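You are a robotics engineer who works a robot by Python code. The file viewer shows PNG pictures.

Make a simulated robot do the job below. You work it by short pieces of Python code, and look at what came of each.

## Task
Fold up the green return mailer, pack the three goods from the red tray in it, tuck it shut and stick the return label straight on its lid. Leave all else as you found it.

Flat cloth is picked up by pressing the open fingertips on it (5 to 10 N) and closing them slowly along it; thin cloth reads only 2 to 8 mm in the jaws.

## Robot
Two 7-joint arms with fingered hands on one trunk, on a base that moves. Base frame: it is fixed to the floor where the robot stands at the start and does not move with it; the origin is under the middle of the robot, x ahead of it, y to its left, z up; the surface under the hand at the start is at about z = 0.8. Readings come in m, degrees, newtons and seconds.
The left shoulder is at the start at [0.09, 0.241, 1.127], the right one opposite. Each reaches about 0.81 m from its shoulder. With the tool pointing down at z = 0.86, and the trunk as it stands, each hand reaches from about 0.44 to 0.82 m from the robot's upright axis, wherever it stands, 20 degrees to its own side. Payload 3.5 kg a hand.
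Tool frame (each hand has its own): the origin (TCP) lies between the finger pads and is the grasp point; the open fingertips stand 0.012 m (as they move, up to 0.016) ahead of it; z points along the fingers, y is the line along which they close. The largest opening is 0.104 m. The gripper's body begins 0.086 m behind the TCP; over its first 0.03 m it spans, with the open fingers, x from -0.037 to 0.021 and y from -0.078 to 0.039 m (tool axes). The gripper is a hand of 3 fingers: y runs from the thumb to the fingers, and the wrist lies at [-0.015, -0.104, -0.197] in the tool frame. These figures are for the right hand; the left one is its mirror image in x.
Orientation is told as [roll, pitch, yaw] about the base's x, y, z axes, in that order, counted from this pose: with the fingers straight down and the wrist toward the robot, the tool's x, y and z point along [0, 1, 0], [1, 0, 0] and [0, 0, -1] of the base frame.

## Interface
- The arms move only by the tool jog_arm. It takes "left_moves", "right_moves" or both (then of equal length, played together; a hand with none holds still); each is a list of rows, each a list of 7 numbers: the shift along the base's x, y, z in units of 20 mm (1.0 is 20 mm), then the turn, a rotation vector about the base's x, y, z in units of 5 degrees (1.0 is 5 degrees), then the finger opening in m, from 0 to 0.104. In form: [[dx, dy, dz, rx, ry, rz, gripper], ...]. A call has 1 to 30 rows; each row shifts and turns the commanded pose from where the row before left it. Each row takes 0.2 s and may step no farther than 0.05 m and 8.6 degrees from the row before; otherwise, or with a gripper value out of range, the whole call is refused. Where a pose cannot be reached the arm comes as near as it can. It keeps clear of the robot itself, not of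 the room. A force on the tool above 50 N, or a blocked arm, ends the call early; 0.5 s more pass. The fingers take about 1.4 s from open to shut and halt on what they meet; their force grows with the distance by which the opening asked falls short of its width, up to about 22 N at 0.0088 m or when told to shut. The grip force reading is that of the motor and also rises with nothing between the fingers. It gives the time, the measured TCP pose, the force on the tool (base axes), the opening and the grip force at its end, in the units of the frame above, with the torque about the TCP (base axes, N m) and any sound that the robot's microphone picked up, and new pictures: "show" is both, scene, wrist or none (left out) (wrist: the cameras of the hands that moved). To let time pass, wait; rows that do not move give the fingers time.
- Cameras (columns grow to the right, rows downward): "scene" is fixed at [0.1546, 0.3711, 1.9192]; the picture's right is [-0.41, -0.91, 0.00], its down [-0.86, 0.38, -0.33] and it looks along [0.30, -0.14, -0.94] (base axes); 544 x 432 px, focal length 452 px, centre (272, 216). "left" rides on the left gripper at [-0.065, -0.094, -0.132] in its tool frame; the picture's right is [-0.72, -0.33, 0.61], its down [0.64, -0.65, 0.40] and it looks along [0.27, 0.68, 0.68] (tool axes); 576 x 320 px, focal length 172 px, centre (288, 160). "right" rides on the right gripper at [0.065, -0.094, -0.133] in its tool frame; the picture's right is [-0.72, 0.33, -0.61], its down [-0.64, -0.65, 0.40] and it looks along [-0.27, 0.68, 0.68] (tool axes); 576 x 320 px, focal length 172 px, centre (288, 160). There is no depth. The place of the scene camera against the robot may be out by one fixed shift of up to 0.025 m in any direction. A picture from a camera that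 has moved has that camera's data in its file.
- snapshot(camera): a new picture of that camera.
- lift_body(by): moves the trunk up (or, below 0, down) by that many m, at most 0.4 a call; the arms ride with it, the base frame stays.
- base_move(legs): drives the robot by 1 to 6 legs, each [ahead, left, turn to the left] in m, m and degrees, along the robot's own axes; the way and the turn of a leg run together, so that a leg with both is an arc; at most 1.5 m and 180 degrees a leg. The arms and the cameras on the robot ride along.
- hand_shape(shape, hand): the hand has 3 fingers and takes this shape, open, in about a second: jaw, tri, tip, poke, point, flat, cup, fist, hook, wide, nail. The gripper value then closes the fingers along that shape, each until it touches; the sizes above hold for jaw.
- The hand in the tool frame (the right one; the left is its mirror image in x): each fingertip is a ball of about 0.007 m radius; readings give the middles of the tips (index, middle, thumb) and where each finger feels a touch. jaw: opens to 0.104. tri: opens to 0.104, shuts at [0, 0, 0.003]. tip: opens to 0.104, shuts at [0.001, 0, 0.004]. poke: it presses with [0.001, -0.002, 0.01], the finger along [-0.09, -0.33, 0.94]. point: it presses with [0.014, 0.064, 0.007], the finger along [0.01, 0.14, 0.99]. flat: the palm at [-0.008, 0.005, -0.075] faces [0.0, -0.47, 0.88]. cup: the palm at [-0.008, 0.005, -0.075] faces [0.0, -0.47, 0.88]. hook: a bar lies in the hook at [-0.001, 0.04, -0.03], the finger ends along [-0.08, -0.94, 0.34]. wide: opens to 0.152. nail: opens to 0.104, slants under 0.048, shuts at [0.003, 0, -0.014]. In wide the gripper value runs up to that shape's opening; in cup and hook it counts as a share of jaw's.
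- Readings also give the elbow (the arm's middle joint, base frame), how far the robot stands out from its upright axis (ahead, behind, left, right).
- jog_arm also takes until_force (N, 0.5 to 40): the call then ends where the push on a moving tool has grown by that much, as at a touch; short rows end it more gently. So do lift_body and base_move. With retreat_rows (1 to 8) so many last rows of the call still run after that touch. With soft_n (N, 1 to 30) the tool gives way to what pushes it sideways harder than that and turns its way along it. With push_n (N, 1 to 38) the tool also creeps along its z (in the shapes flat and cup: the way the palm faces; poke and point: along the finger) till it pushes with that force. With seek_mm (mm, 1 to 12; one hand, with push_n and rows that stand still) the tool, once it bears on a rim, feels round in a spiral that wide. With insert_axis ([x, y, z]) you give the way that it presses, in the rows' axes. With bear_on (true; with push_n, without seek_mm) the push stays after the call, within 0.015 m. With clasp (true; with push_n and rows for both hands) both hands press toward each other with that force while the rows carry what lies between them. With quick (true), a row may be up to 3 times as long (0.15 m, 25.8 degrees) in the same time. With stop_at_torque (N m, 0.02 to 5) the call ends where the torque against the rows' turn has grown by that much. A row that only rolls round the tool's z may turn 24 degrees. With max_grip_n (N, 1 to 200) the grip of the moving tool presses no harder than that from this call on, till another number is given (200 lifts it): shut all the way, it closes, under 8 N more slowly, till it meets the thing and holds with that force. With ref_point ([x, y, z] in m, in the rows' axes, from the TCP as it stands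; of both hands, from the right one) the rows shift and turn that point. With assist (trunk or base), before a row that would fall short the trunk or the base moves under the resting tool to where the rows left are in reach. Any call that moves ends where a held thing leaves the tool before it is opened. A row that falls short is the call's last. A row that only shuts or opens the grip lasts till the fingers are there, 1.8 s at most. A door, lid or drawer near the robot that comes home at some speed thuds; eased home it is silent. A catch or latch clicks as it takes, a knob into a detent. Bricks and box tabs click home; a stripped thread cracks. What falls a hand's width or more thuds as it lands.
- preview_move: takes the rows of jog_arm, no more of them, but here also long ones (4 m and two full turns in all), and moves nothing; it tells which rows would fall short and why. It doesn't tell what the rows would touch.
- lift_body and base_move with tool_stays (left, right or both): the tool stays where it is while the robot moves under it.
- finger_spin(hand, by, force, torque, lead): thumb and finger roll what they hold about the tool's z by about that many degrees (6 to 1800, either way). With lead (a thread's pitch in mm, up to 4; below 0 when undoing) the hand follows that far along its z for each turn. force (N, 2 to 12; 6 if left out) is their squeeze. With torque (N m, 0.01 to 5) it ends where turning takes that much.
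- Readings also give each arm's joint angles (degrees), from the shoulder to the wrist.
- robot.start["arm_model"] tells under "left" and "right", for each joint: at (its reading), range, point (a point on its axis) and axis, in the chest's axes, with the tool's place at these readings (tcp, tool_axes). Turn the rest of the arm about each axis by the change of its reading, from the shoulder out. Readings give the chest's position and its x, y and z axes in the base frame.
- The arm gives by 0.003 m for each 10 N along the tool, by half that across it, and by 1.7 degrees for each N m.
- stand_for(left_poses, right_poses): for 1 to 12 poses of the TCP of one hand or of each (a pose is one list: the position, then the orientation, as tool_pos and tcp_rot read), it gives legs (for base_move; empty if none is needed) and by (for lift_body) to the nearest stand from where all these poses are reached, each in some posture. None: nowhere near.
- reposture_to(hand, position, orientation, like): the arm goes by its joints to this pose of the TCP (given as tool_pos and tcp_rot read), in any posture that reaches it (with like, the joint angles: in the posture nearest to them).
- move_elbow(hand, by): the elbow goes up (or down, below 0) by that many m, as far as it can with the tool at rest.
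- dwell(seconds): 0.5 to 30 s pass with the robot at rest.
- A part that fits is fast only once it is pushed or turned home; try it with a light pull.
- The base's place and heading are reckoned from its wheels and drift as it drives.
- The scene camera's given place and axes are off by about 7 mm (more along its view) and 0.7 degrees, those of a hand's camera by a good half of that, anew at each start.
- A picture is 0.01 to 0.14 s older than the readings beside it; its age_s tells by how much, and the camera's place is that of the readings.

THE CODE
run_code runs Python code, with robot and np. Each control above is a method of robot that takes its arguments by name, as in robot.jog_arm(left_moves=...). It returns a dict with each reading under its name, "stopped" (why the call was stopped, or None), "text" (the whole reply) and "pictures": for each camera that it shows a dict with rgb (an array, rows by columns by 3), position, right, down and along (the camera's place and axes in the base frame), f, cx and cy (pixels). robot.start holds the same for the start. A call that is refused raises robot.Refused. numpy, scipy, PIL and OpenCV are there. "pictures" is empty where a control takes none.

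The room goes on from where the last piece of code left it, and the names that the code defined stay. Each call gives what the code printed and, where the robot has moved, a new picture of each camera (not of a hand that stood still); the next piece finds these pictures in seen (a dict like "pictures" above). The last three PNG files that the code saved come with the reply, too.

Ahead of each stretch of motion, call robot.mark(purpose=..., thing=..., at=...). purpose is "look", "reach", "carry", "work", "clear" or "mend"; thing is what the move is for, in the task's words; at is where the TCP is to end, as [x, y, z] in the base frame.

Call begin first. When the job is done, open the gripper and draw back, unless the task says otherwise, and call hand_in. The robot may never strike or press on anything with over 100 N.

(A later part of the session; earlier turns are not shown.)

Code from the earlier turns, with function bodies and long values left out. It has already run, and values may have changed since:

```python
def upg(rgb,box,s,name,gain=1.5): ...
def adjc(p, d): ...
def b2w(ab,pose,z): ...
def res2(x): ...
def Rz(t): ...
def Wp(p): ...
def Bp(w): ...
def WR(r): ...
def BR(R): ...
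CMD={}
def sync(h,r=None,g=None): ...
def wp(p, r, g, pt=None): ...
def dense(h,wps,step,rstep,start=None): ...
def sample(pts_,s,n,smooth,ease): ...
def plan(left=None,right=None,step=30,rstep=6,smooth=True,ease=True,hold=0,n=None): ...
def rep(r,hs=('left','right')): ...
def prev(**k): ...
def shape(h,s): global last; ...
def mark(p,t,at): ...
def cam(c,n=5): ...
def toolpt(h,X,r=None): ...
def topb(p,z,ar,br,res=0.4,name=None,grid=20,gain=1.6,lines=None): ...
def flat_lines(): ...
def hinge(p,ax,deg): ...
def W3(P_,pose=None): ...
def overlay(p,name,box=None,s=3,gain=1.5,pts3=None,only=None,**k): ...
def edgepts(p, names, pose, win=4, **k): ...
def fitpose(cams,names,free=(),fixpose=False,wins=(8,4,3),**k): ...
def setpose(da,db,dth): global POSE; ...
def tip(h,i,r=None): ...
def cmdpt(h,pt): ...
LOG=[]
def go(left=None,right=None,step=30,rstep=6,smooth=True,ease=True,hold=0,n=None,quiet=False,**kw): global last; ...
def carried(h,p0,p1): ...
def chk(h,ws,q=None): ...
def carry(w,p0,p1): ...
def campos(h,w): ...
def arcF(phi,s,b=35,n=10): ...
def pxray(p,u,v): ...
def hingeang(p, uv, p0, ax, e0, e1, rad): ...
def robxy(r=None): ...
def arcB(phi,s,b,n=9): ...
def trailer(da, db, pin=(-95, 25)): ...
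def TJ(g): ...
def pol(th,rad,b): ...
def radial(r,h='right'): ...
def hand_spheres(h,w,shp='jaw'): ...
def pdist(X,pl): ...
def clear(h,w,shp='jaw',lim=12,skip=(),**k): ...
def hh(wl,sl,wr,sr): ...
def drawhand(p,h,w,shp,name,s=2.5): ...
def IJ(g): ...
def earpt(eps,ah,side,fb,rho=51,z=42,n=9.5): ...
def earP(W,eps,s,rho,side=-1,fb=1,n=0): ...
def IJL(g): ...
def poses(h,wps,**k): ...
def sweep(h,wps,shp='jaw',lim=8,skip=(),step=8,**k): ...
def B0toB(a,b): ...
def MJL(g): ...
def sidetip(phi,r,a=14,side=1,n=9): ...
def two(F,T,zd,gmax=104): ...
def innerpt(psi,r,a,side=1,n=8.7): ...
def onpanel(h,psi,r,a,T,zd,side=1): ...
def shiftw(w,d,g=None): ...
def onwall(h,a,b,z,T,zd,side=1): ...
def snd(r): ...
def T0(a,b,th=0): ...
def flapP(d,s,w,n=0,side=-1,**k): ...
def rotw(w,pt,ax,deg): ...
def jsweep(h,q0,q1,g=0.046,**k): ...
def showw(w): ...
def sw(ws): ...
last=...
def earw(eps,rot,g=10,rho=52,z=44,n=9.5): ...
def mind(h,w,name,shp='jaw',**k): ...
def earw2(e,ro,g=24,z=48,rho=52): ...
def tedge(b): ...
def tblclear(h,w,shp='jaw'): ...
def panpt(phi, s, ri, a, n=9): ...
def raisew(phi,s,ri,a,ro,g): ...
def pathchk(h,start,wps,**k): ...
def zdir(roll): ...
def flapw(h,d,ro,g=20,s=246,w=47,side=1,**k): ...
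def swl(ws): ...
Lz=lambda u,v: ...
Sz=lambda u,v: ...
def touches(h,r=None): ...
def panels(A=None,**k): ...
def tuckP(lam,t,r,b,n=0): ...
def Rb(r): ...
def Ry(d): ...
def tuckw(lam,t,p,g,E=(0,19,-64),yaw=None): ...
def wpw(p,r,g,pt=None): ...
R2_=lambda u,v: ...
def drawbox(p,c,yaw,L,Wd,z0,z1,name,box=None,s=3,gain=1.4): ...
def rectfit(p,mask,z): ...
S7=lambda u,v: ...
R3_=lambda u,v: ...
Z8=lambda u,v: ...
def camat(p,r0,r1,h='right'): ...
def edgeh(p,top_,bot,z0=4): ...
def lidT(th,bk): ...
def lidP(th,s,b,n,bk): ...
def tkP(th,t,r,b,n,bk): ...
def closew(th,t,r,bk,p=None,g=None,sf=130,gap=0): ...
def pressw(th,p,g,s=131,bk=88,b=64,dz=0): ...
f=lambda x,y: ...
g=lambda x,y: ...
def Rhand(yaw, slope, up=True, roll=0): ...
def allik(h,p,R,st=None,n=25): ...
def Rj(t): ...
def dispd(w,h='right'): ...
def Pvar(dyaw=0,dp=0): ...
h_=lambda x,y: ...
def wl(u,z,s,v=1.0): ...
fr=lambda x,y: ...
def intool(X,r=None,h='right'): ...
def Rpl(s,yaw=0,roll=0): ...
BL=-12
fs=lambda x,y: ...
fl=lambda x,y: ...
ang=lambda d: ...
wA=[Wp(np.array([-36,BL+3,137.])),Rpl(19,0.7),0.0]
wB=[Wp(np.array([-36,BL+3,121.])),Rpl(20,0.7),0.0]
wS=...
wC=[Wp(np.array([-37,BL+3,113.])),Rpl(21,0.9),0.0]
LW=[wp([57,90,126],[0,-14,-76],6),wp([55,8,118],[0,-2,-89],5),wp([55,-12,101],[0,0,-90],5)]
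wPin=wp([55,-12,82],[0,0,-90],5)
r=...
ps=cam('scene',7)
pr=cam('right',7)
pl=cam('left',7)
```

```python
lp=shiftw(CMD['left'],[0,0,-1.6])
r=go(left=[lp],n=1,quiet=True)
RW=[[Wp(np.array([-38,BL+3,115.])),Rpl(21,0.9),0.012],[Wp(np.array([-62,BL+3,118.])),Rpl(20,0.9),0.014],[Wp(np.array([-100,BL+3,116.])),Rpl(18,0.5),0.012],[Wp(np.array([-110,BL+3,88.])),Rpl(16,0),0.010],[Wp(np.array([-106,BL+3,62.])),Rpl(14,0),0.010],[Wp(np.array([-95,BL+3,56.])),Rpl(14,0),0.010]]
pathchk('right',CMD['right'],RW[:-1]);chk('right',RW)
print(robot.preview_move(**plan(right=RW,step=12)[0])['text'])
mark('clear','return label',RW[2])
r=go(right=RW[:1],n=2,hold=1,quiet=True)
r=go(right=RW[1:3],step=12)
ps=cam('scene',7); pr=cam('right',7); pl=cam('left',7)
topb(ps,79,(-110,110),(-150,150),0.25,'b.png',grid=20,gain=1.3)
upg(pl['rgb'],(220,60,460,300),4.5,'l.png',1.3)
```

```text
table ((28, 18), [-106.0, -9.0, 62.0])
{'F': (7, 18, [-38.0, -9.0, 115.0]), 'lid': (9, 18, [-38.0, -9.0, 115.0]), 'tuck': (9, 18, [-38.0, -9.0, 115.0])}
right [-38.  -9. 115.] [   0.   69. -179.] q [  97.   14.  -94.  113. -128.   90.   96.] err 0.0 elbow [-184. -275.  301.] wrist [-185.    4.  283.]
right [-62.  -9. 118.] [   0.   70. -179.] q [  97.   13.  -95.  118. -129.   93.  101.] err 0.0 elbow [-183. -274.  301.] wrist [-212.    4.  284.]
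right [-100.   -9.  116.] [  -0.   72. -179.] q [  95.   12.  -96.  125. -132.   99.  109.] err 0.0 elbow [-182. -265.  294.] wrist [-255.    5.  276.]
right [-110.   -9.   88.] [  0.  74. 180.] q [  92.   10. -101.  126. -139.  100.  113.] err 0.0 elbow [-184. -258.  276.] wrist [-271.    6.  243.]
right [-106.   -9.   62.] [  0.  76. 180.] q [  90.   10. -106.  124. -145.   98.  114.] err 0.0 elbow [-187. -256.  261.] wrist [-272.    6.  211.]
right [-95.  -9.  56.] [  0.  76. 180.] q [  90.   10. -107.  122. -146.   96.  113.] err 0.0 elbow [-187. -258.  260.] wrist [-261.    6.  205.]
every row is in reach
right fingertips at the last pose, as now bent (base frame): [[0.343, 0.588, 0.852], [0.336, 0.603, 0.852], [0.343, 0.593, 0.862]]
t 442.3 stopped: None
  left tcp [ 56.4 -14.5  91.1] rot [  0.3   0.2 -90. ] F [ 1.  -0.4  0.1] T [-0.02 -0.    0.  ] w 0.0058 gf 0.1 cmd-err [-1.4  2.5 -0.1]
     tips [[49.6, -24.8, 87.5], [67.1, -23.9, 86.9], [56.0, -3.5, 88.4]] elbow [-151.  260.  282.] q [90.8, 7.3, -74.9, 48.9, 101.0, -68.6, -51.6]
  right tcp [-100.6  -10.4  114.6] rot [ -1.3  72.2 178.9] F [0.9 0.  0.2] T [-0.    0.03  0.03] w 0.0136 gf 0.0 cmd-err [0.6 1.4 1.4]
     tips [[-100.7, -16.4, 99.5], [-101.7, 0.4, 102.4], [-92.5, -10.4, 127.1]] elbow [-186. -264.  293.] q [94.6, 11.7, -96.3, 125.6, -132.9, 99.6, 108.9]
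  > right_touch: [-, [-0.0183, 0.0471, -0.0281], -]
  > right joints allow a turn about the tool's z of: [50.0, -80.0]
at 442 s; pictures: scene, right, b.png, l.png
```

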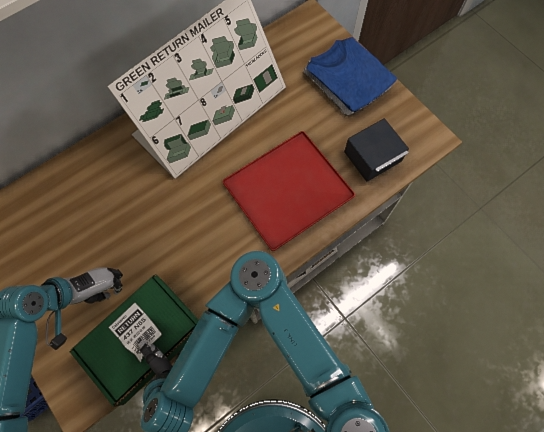

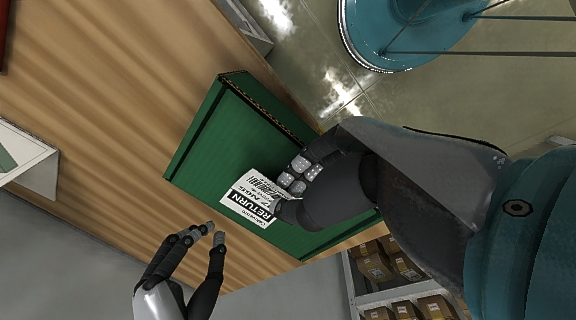

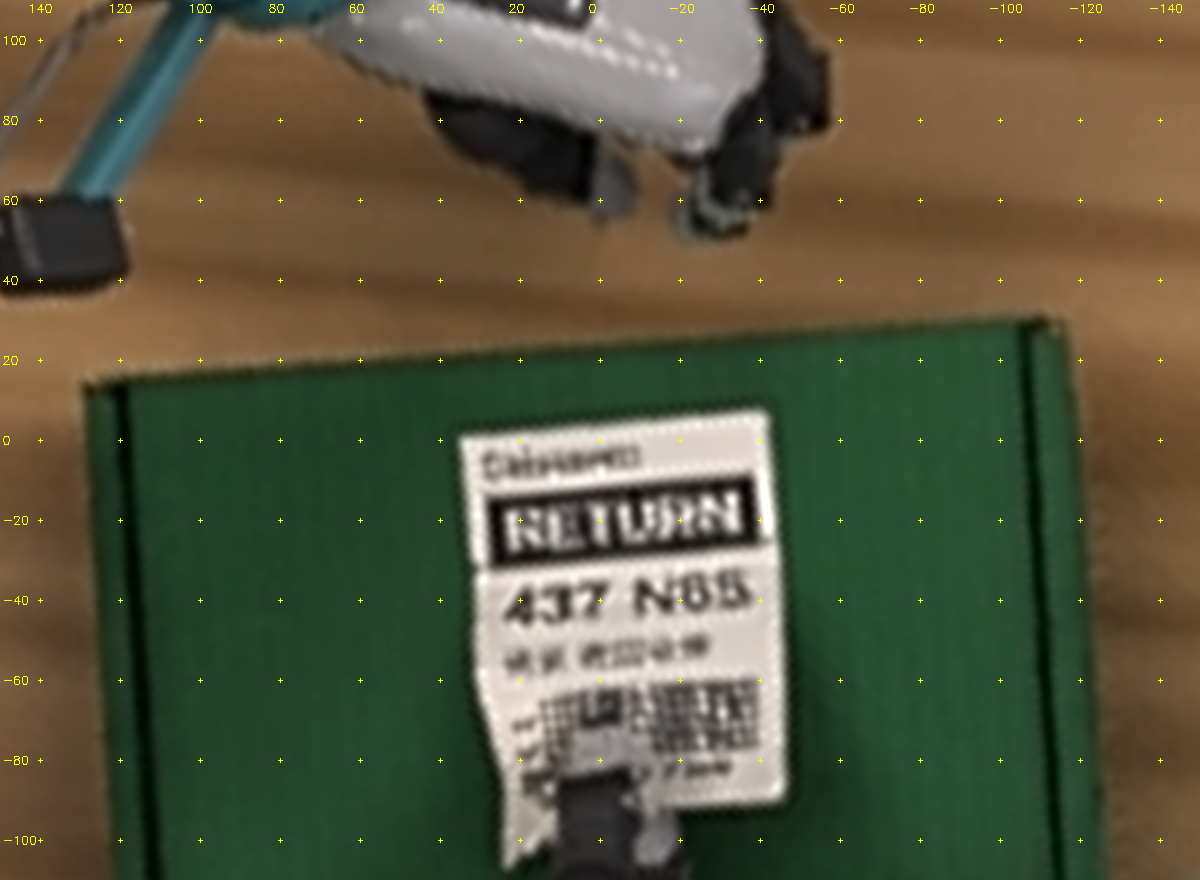

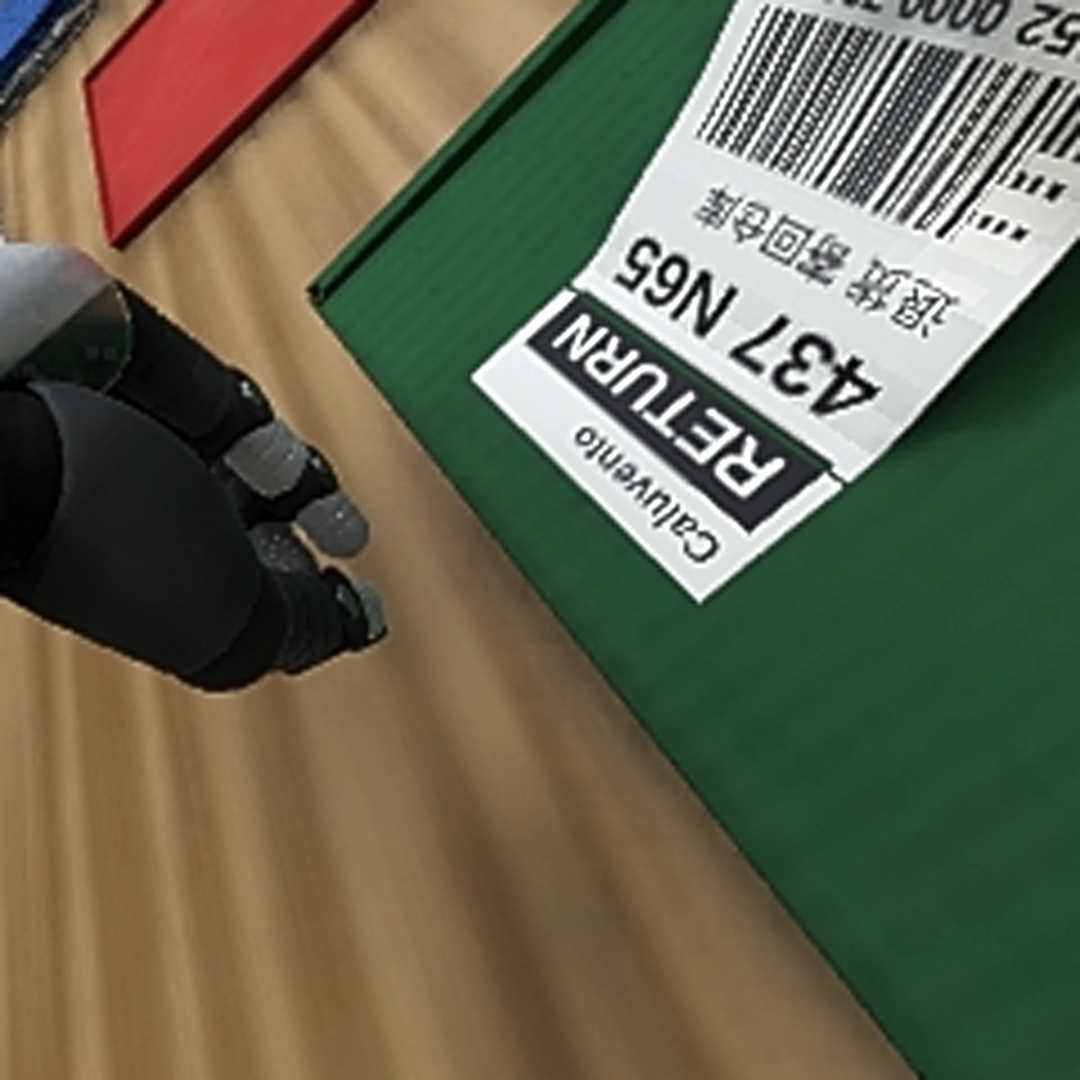

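```python
print(touches('right'),last['right_fingertips'],[ (np.round(l['right_contact_force'],1),l.get('right_touch'),l['right_gripper_width'],np.round(l['left_contact_force'],1),l.get('left_touch')) for l in LOG[-3:]])
upg(pr['rgb'],(170,60,400,280),5,'r.png',1.3)
upg(pl['rgb'],(280,0,576,200),4.5,'l.png',1.5)
upg(ps['rgb'],(55,260,215,420),7,'s.png',1.4)
```

```text
[None, array([-141.8,    8.1,   78.5]), None] [[0.0062, 0.0144, 0.0045], [-0.0107, 0.012, 0.0028], [0.0, -0.0144, 0.0039]] [(array([ 0.2,  0.9, -1. ]), [[0.006, -0.0021, 0.004], [-0.0089, -0.0021, 0.0017], [0.0009, -0.002, 0.0026]], 0.0002, array([ 1.4, -0.8,  1.8]), [[-0.0102, 0.0101, 0.0118], None, None]), (array([1.3, 0.1, 0. ]), [[0.0066, 0.0043, 0.006], [-0.01, 0.0048, 0.0037], None], 0.0072, array([-1.2, -1. ,  3. ]), [[-0.0096, 0.0109, 0.0115], None, [-0.0028, -0.0126, 0.0121]]), (array([0.9, 0.3, 0.2]), [None, [-0.0183, 0.0471, -0.0281], None], 0.0136, array([ 1.1, -0.1,  0.1]), None)]
at 442 s; pictures: r.png, l.png, s.png
```

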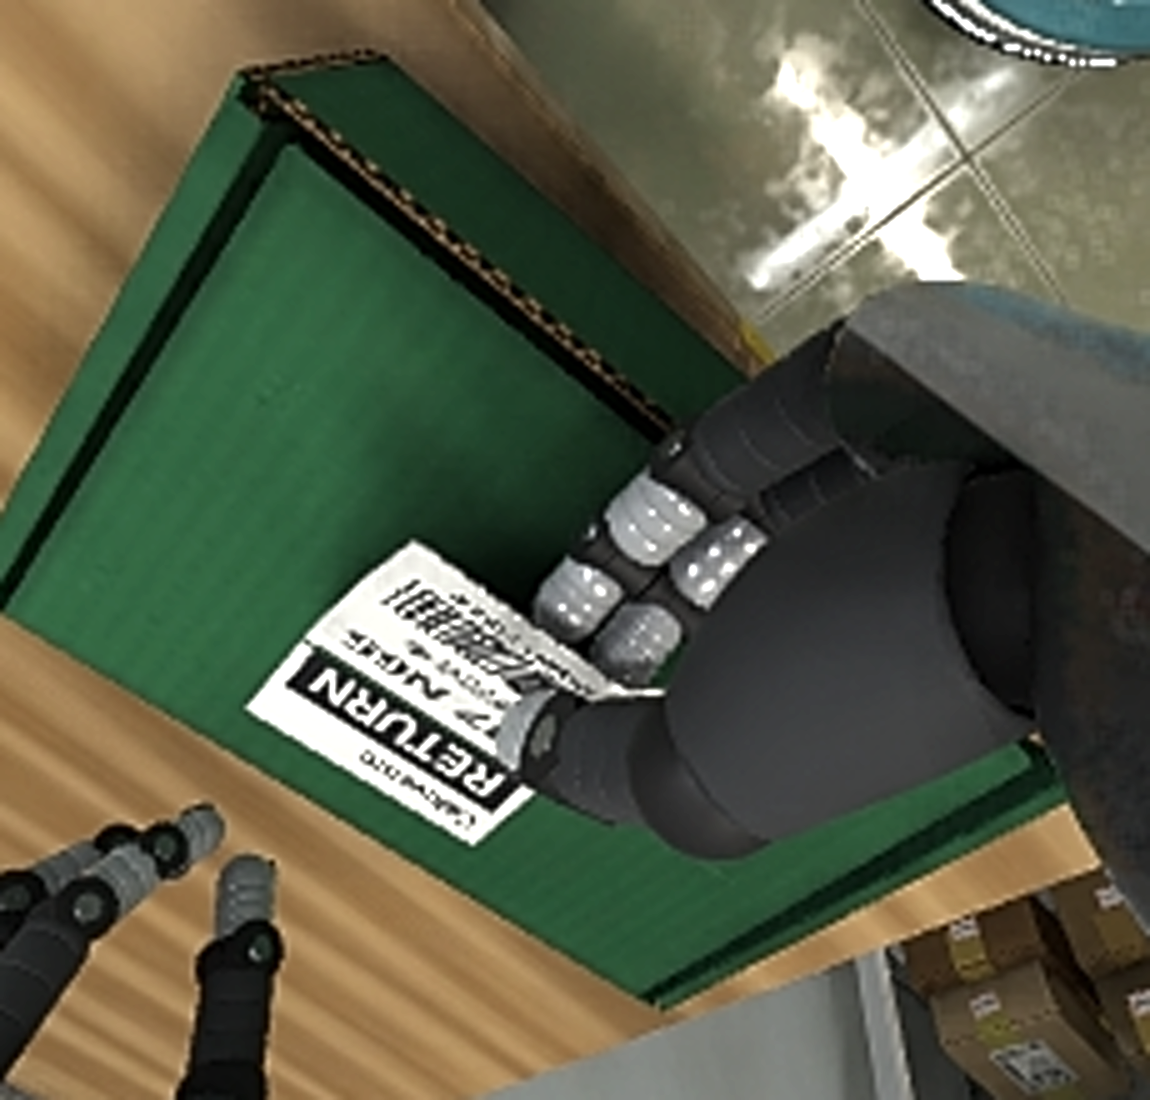

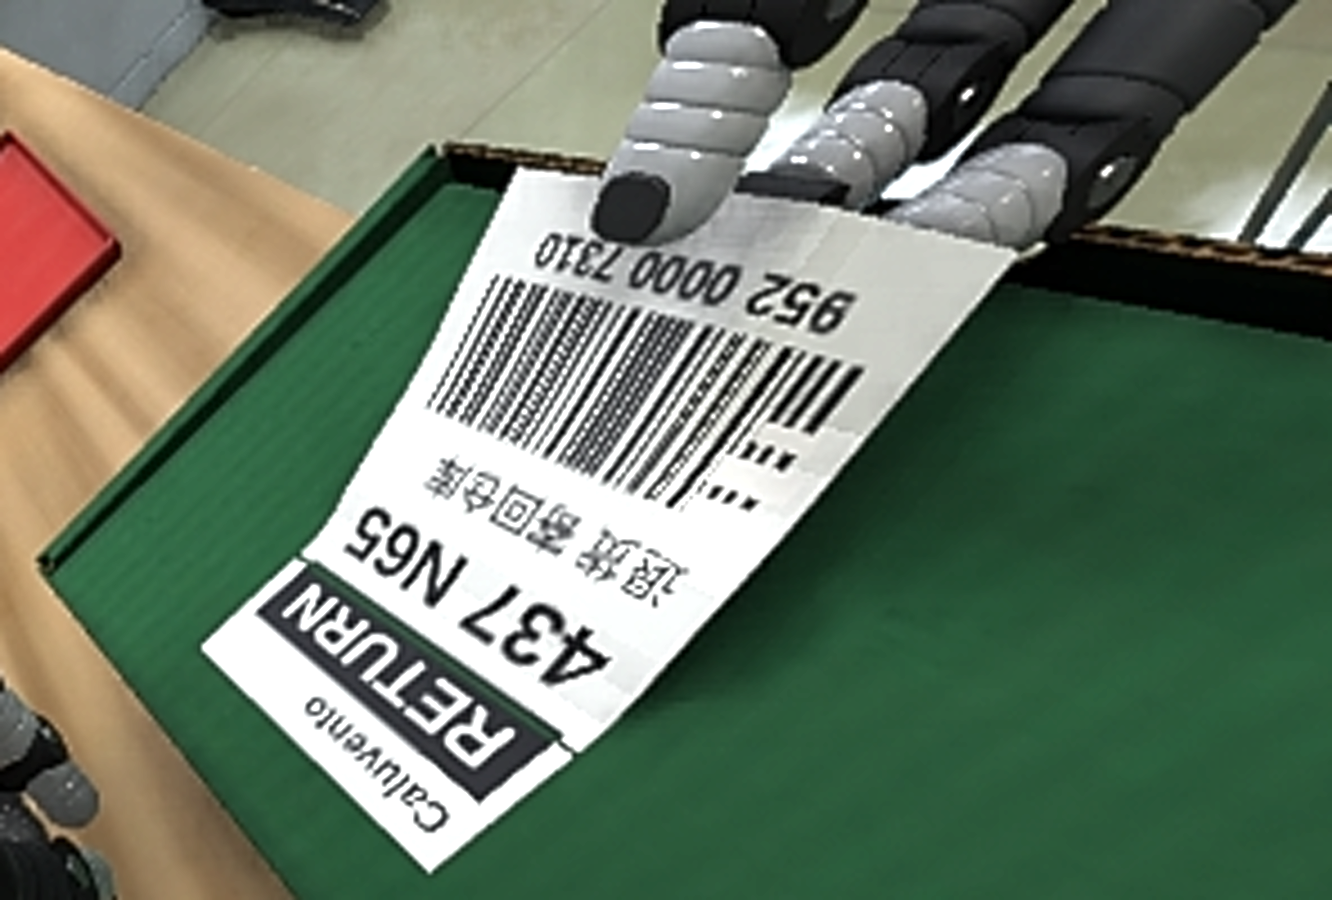

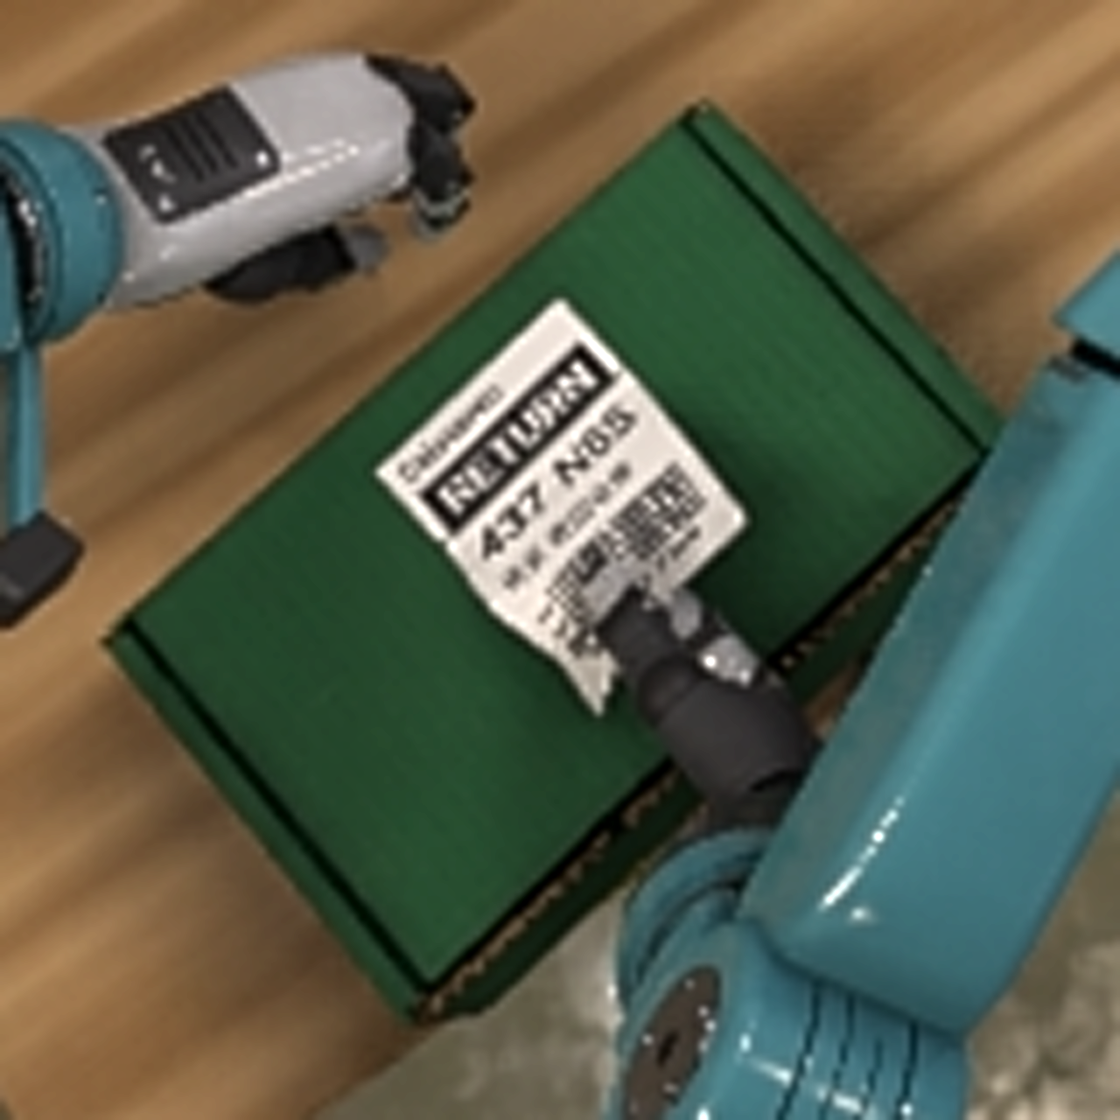

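```python
RW=[[Wp(np.array([-99,-9,127.])),Rpl(25,0.5),0.014],[Wp(np.array([-108,-8,133.])),Rpl(27,0.5),0.014],[Wp(np.array([-150,-4,132.])),Rpl(24,0.5),0.012],[Wp(np.array([-170,0,112.])),Rpl(20,1),0.010]]
R2=[[Wp(np.array([-174,4,80.])),Rpl(17,2),0.008],[Wp(np.array([-166,6,58.])),Rpl(14,2),0.008],[Wp(np.array([-95,6,56.])),Rpl(14,1),0.008]]
chk('right',RW+R2)
t=robot.preview_move(**plan(right=RW+R2,step=14)[0])['text'];print(t)
if t.startswith('every row'):
    mark('mend','green return mailer',RW[-1])
    r=go(right=RW[:2],left=[shiftw(CMD['left'],[0,0,12])],step=6,rstep=3,quiet=True)
    print(r['stopped'],touches('right'),r['right_contact_force'])
    if all(t is None or t[2]>95 for t in touches('right')):
        r=go(right=RW[2:],step=14,rstep=3)
ps=cam('scene',7); pr=cam('right',7); pl=cam('left',7)
topb(ps,79,(-170,50),(-150,150),0.25,'b.png',grid=20,gain=1.3)
upg(pl['rgb'],(280,0,576,200),4.5,'l.png',1.5)
```

```text
right [-99.  -9. 127.] [  -0.   65. -179.] q [  96.   13.  -90.  122. -122.   99.  103.] err 0.0 elbow [-183. -270.  300.] wrist [-234.    5.  305.]
right [-108.   -8.  133.] [   0.   63. -179.] q [  96.   12.  -88.  123. -119.  100.  104.] err 0.0 elbow [-182. -268.  303.] wrist [-236.    6.  316.]
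right [-150.   -4.  132.] [   0.   66. -179.] q [  96.    8.  -91.  130. -121.  106.  114.] err 0.0 elbow [-180. -248.  297.] wrist [-288.   10.  308.]
right [-170.    0.  112.] [   0.   70. -179.] q [  93.    5.  -97.  134. -129.  108.  120.] err 0.0 elbow [-180. -230.  283.] wrist [-320.   12.  278.]
right [-174.    4.   80.] [   0.   73. -178.] q [  91.    3. -105.  133. -138.  107.  123.] err 0.0 elbow [-183. -221.  265.] wrist [-333.   14.  238.]
right [-166.    6.   58.] [   0.   76. -178.] q [  89.    2. -110.  130. -144.  105.  124.] err 0.0 elbow [-185. -218.  255.] wrist [-333.   15.  207.]
right [-95.   6.  56.] [   0.   76. -179.] q [  91.    7. -107.  120. -144.   95.  113.] err 0.0 elbow [-184. -244.  265.] wrist [-261.   18.  205.]
right hand would fall short: row 8, 9, 10, 11 (row 8: the arm would meet the robot's body; short by 0.016 m and 2.0 degrees; another posture of the arm reaches the last pose; with assist the robot looks for a place from which the rows are in reach)
right fingertips at the last pose, as now bent (base frame): [[0.336, 0.602, 0.84], [0.33, 0.618, 0.843], [0.339, 0.609, 0.868]]
at 442 s; pictures: scene, b.png, l.png
```

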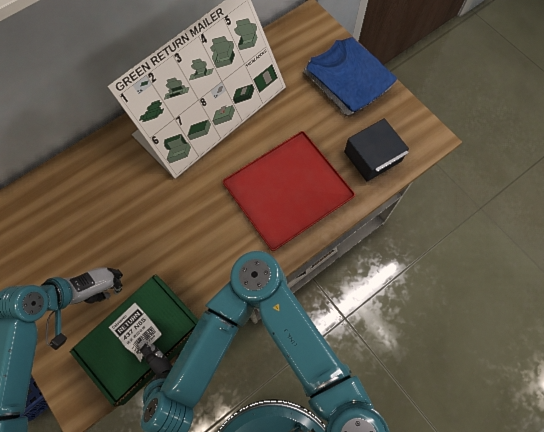

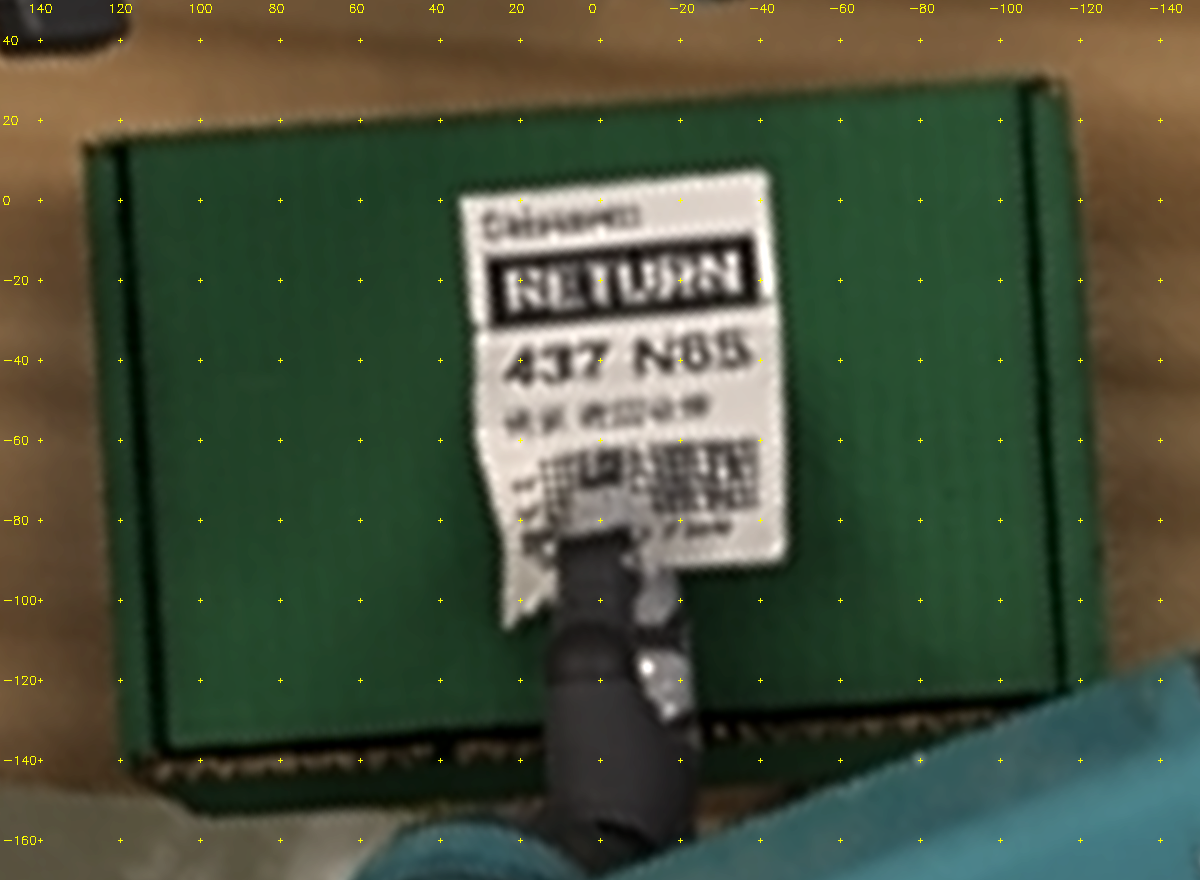

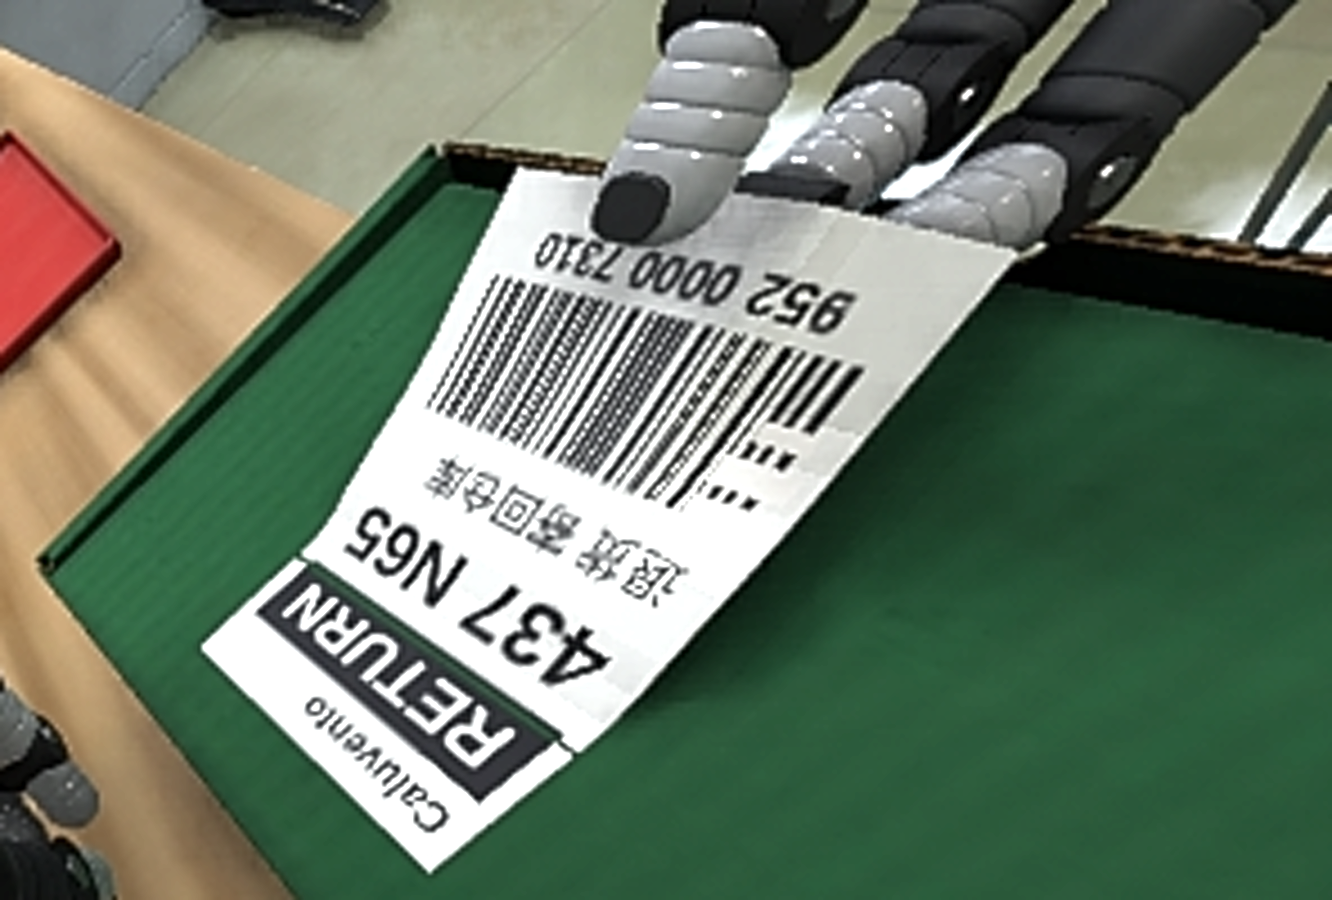

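```python
def mk(s,yaw=0,b0=0):
    RW=[[Wp(np.array([-99,-9,127.])),Rpl(25,0.5),0.014],[Wp(np.array([-108,-9,132.])),Rpl(28,0.5+yaw*0.1),0.014],[Wp(np.array([-146,-6+b0*.5,126.])),Rpl((28+s)/2+2,yaw*0.6),0.011],[Wp(np.array([-167,-2+b0,104.])),Rpl(s,yaw),0.008]]
    R2=[[Wp(np.array([-170,2+b0,76.])),Rpl(s,yaw),0.006],[Wp(np.array([-163,4+b0,54.])),Rpl(s,yaw),0.006],[Wp(np.array([-98,4+b0,52.])),Rpl(s,yaw),0.006]]
    return RW,R2
for s in (28,35,42):
    for yaw in (0,15,30):
        RW,R2=mk(s,yaw)
        print(s,yaw,robot.preview_move(**plan(right=RW+R2,step=14,rstep=4)[0])['text'].split('\n')[0][:150])
chk('right',sum(mk(35,15),[]))
```

```text
28 0 every row is in reach
28 15 every row is in reach
28 30 every row is in reach
35 0 every row is in reach
35 15 every row is in reach
35 30 every row is in reach
42 0 every row is in reach
42 15 every row is in reach
42 30 every row is in reach
right [-99.  -9. 127.] [  -0.   65. -179.] q [  96.   13.  -90.  122. -122.   99.  103.] err 0.0 elbow [-183. -270.  300.] wrist [-234.    5.  305.]
right [-108.   -9.  132.] [   0.   62. -178.] q [  96.   13.  -88.  123. -118.   99.  102.] err 0.0 elbow [-183. -273.  303.] wrist [-234.    2.  317.]
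right [-146.   -6.  126.] [   0.   57. -171.] q [  95.   14.  -87.  128. -112.   99.   99.] err 0.0 elbow [-184. -278.  299.] wrist [-254.   -8.  322.]
right [-167.   -2.  104.] [   0.   55. -165.] q [  93.   15.  -89.  131. -115.   96.   96.] err 0.0 elbow [-186. -281.  286.] wrist [-269.  -14.  303.]
right [-170.    2.   76.] [   0.   55. -165.] q [  90.   14.  -93.  130. -120.   95.   97.] err 0.0 elbow [-188. -277.  270.] wrist [-272.  -10.  275.]
right [-163.    4.   54.] [   0.   55. -165.] q [  89.   14.  -96.  128. -123.   92.   96.] err 0.0 elbow [-191. -278.  259.] wrist [-265.   -8.  253.]
right [-98.   4.  52.] [   0.   55. -165.] q [  90.   16.  -95.  116. -121.   86.   83.] err 0.0 elbow [-191. -287.  267.] wrist [-200.   -8.  251.]
at 442 s; pictures: scene
```

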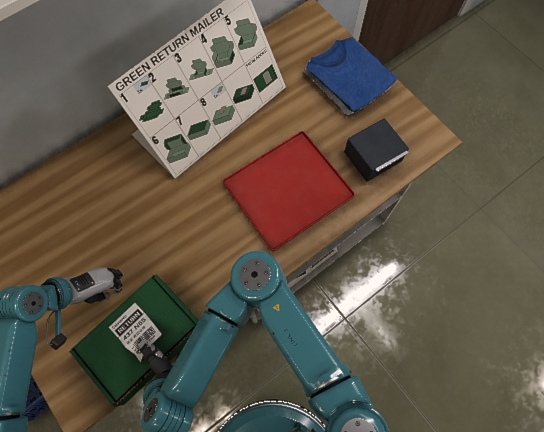

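```python
RW,R2=mk(28,2)
mark('mend','green return mailer',RW[-1])
r=go(right=RW[:2],left=[shiftw(CMD['left'],[0,0,12])],step=6,rstep=3,quiet=True)
print(r['stopped'],touches('right'),r['right_contact_force'])
if all(t is None or t[2]>95 for t in touches('right')):
    r=go(right=RW[2:],step=14,rstep=3)
ps=cam('scene',7); pr=cam('right',7); pl=cam('left',7)
topb(ps,79,(-170,50),(-150,150),0.25,'b.png',grid=20,gain=1.3)
upg(pl['rgb'],(280,0,576,200),4.5,'l.png',1.5)
```

```text
None [None, array([-109.4,    7. ,  119.2]), None] [0.3, 0.3, -1.6]
t 445.3 stopped: None
  left tcp [ 54.8 -14.2 104.1] rot [  0.3   0.3 -89.9] F [-0.2 -0.3 -0.9] T [-0.02 -0.   -0.01] w 0.0058 gf 0.1 cmd-err [ 0.2  2.2 -1.1]
     tips [[48.1, -24.5, 100.5], [65.6, -23.6, 99.9], [54.4, -3.2, 101.5]] elbow [-150.  259.  286.] q [91.9, 7.7, -74.4, 49.8, 101.0, -69.6, -50.4]
  right tcp [-169.4   -1.6  103.9] rot [  -0.7   62.  -179.1] F [0.6 0.  0.4] T [0.   0.   0.03] w 0.0089 gf 3.6 cmd-err [ 2.4 -0.4  0.1]
     tips [[-171.2, -7.9, 95.4], [-171.0, 9.2, 94.4], [-165.8, -2.9, 108.0]] elbow [-180. -244.  296.] q [96.4, 8.0, -95.3, 131.3, -119.9, 100.2, 116.9]
  > right_touch: [[0.0067, 0.0015, 0.0018], [-0.0161, 0.0392, -0.019], [0.0009, 0.0018, 0.0006]]
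  > right joints allow a turn about the tool's z of: [40.0, -30.0]
at 445 s; pictures: scene, right, left, b.png, l.png
```

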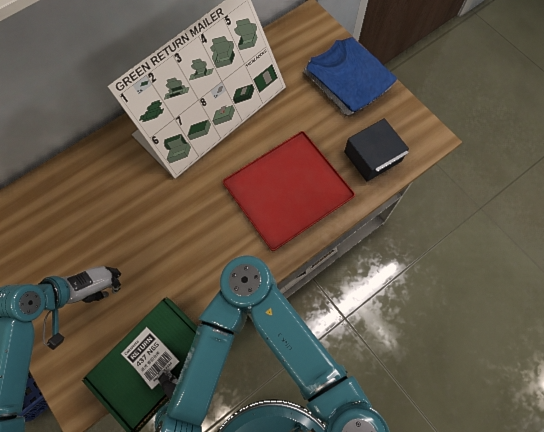

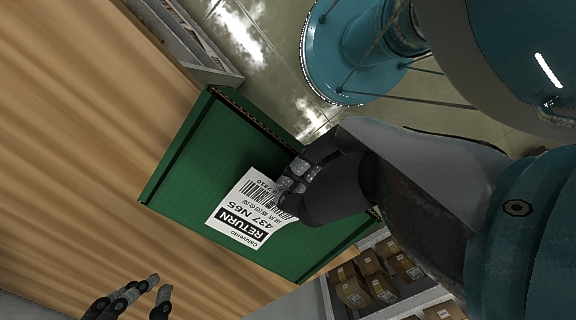

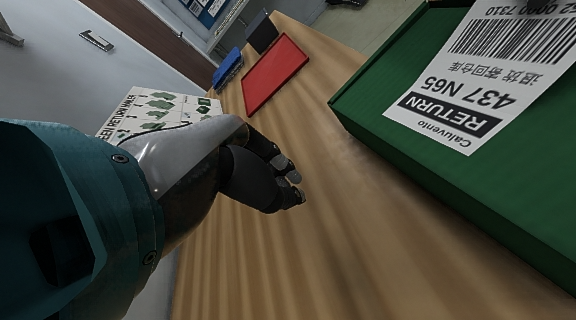

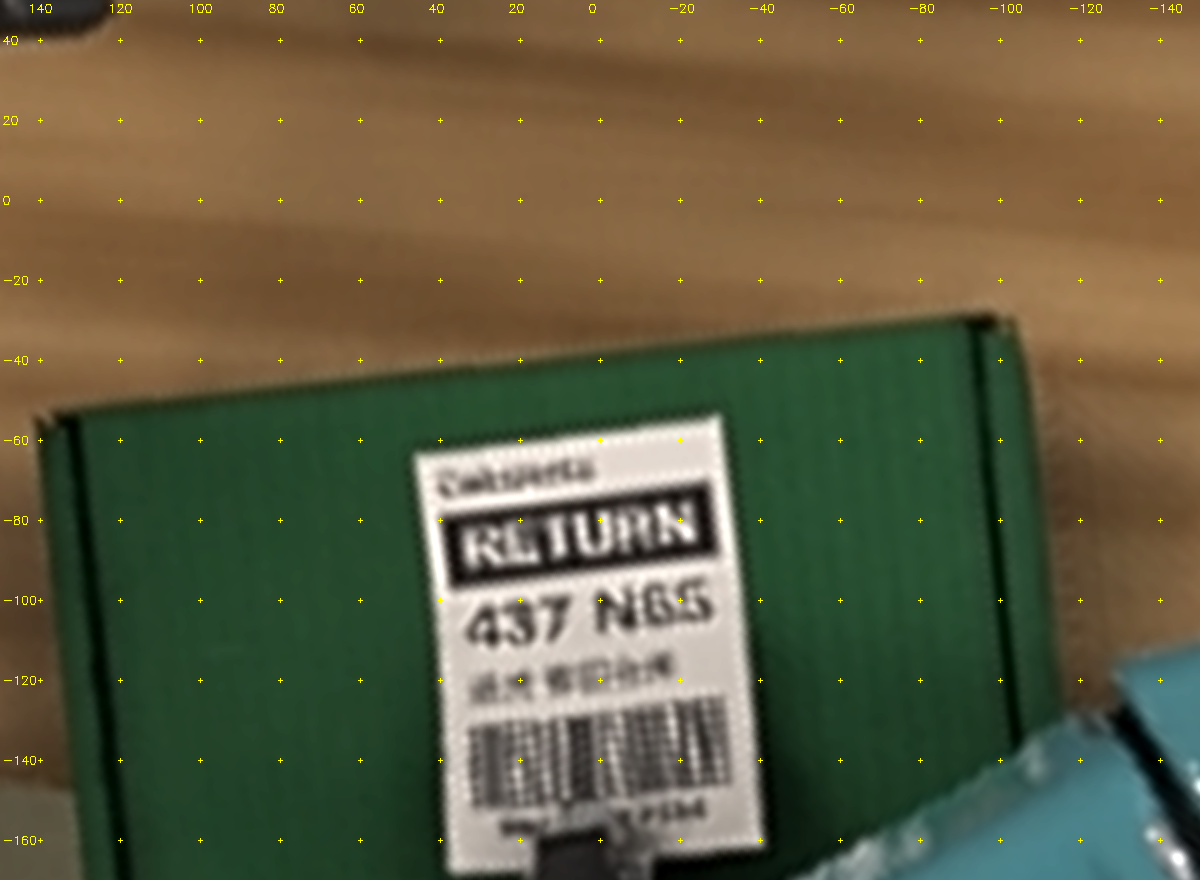

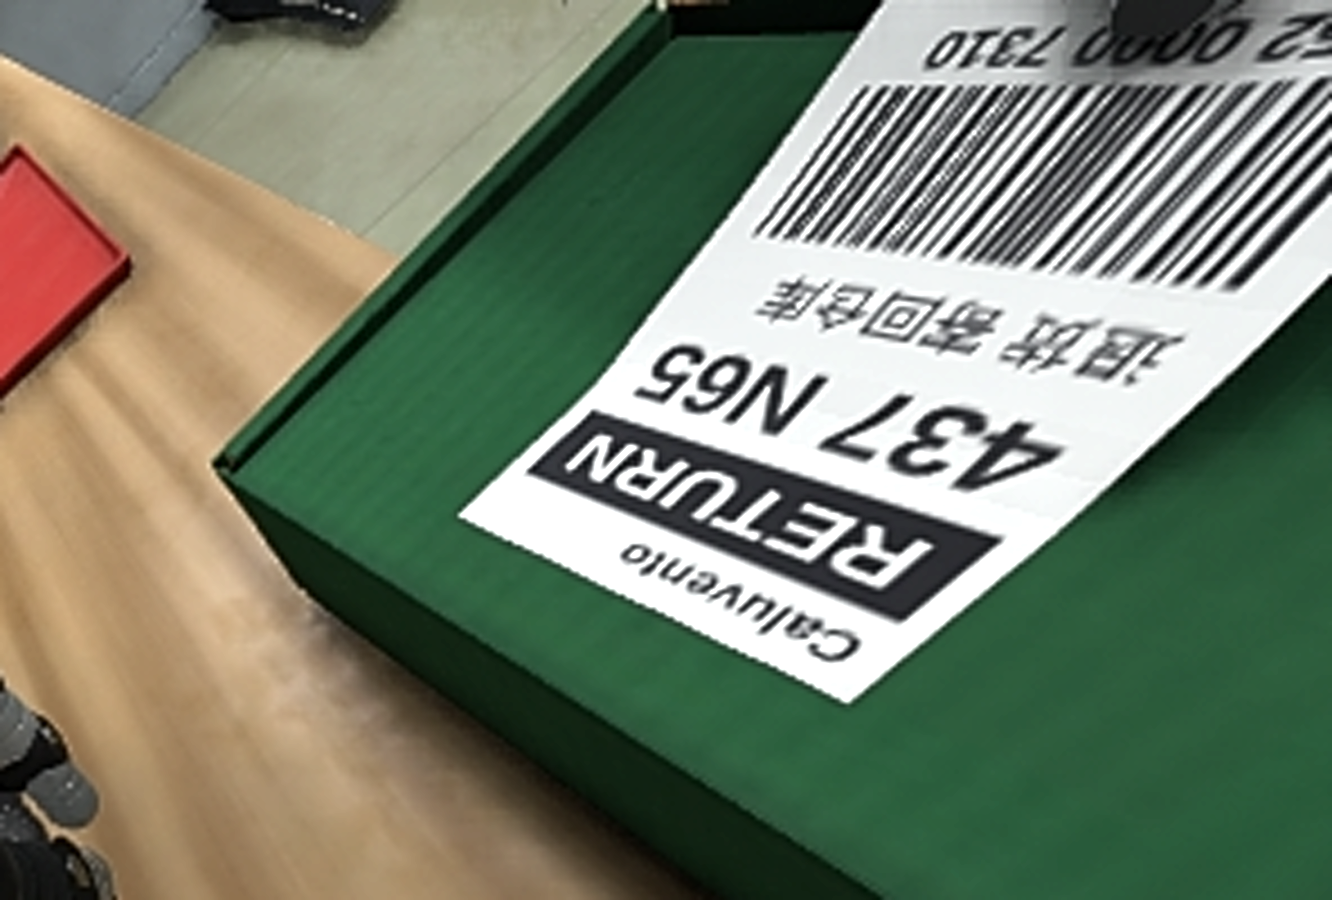

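```python
print(touches('right'),last['right_fingertips'])
for l in LOG[-2:]: print(l['right_gripper_width'],l['right_gripper_force'],l['right_fingertips'],l.get('right_touch'),l['right_contact_force'],l['right_torque'])
upg(pr['rgb'],(120,70,400,300),4.5,'r.png',1.4)
upg(ps['rgb'],(60,282,220,432),7,'s.png',1.4)
upg(pr['rgb'],(235,140,335,230),11,'r2.png',1.4)
```

```text
[array([-168.4,   -8.3,  101.7]), array([-205. ,   13.7,   78.3]), array([-169.7,   -2.5,  102. ])] [[0.0063, 0.0084, 0.0023], [-0.0108, 0.009, 0.0034], [0.0014, -0.0053, 0.0013]]
0.0138 0.0 [[0.0062, 0.0144, 0.0045], [-0.0104, 0.0147, 0.005], [0.0006, -0.0148, 0.003]] [None, [-0.0156, 0.0098, 0.0061], None] [0.3, 0.3, -1.6] [0.01, -0.02, -0.05]
0.0089 3.6 [[0.0063, 0.0084, 0.0023], [-0.0108, 0.009, 0.0034], [0.0014, -0.0053, 0.0013]] [[0.0067, 0.0015, 0.0018], [-0.0161, 0.0392, -0.019], [0.0009, 0.0018, 0.0006]] [0.6, 0.2, 0.4] [0.0, 0.0, 0.03]
at 445 s; pictures: r.png, s.png, r2.png
```

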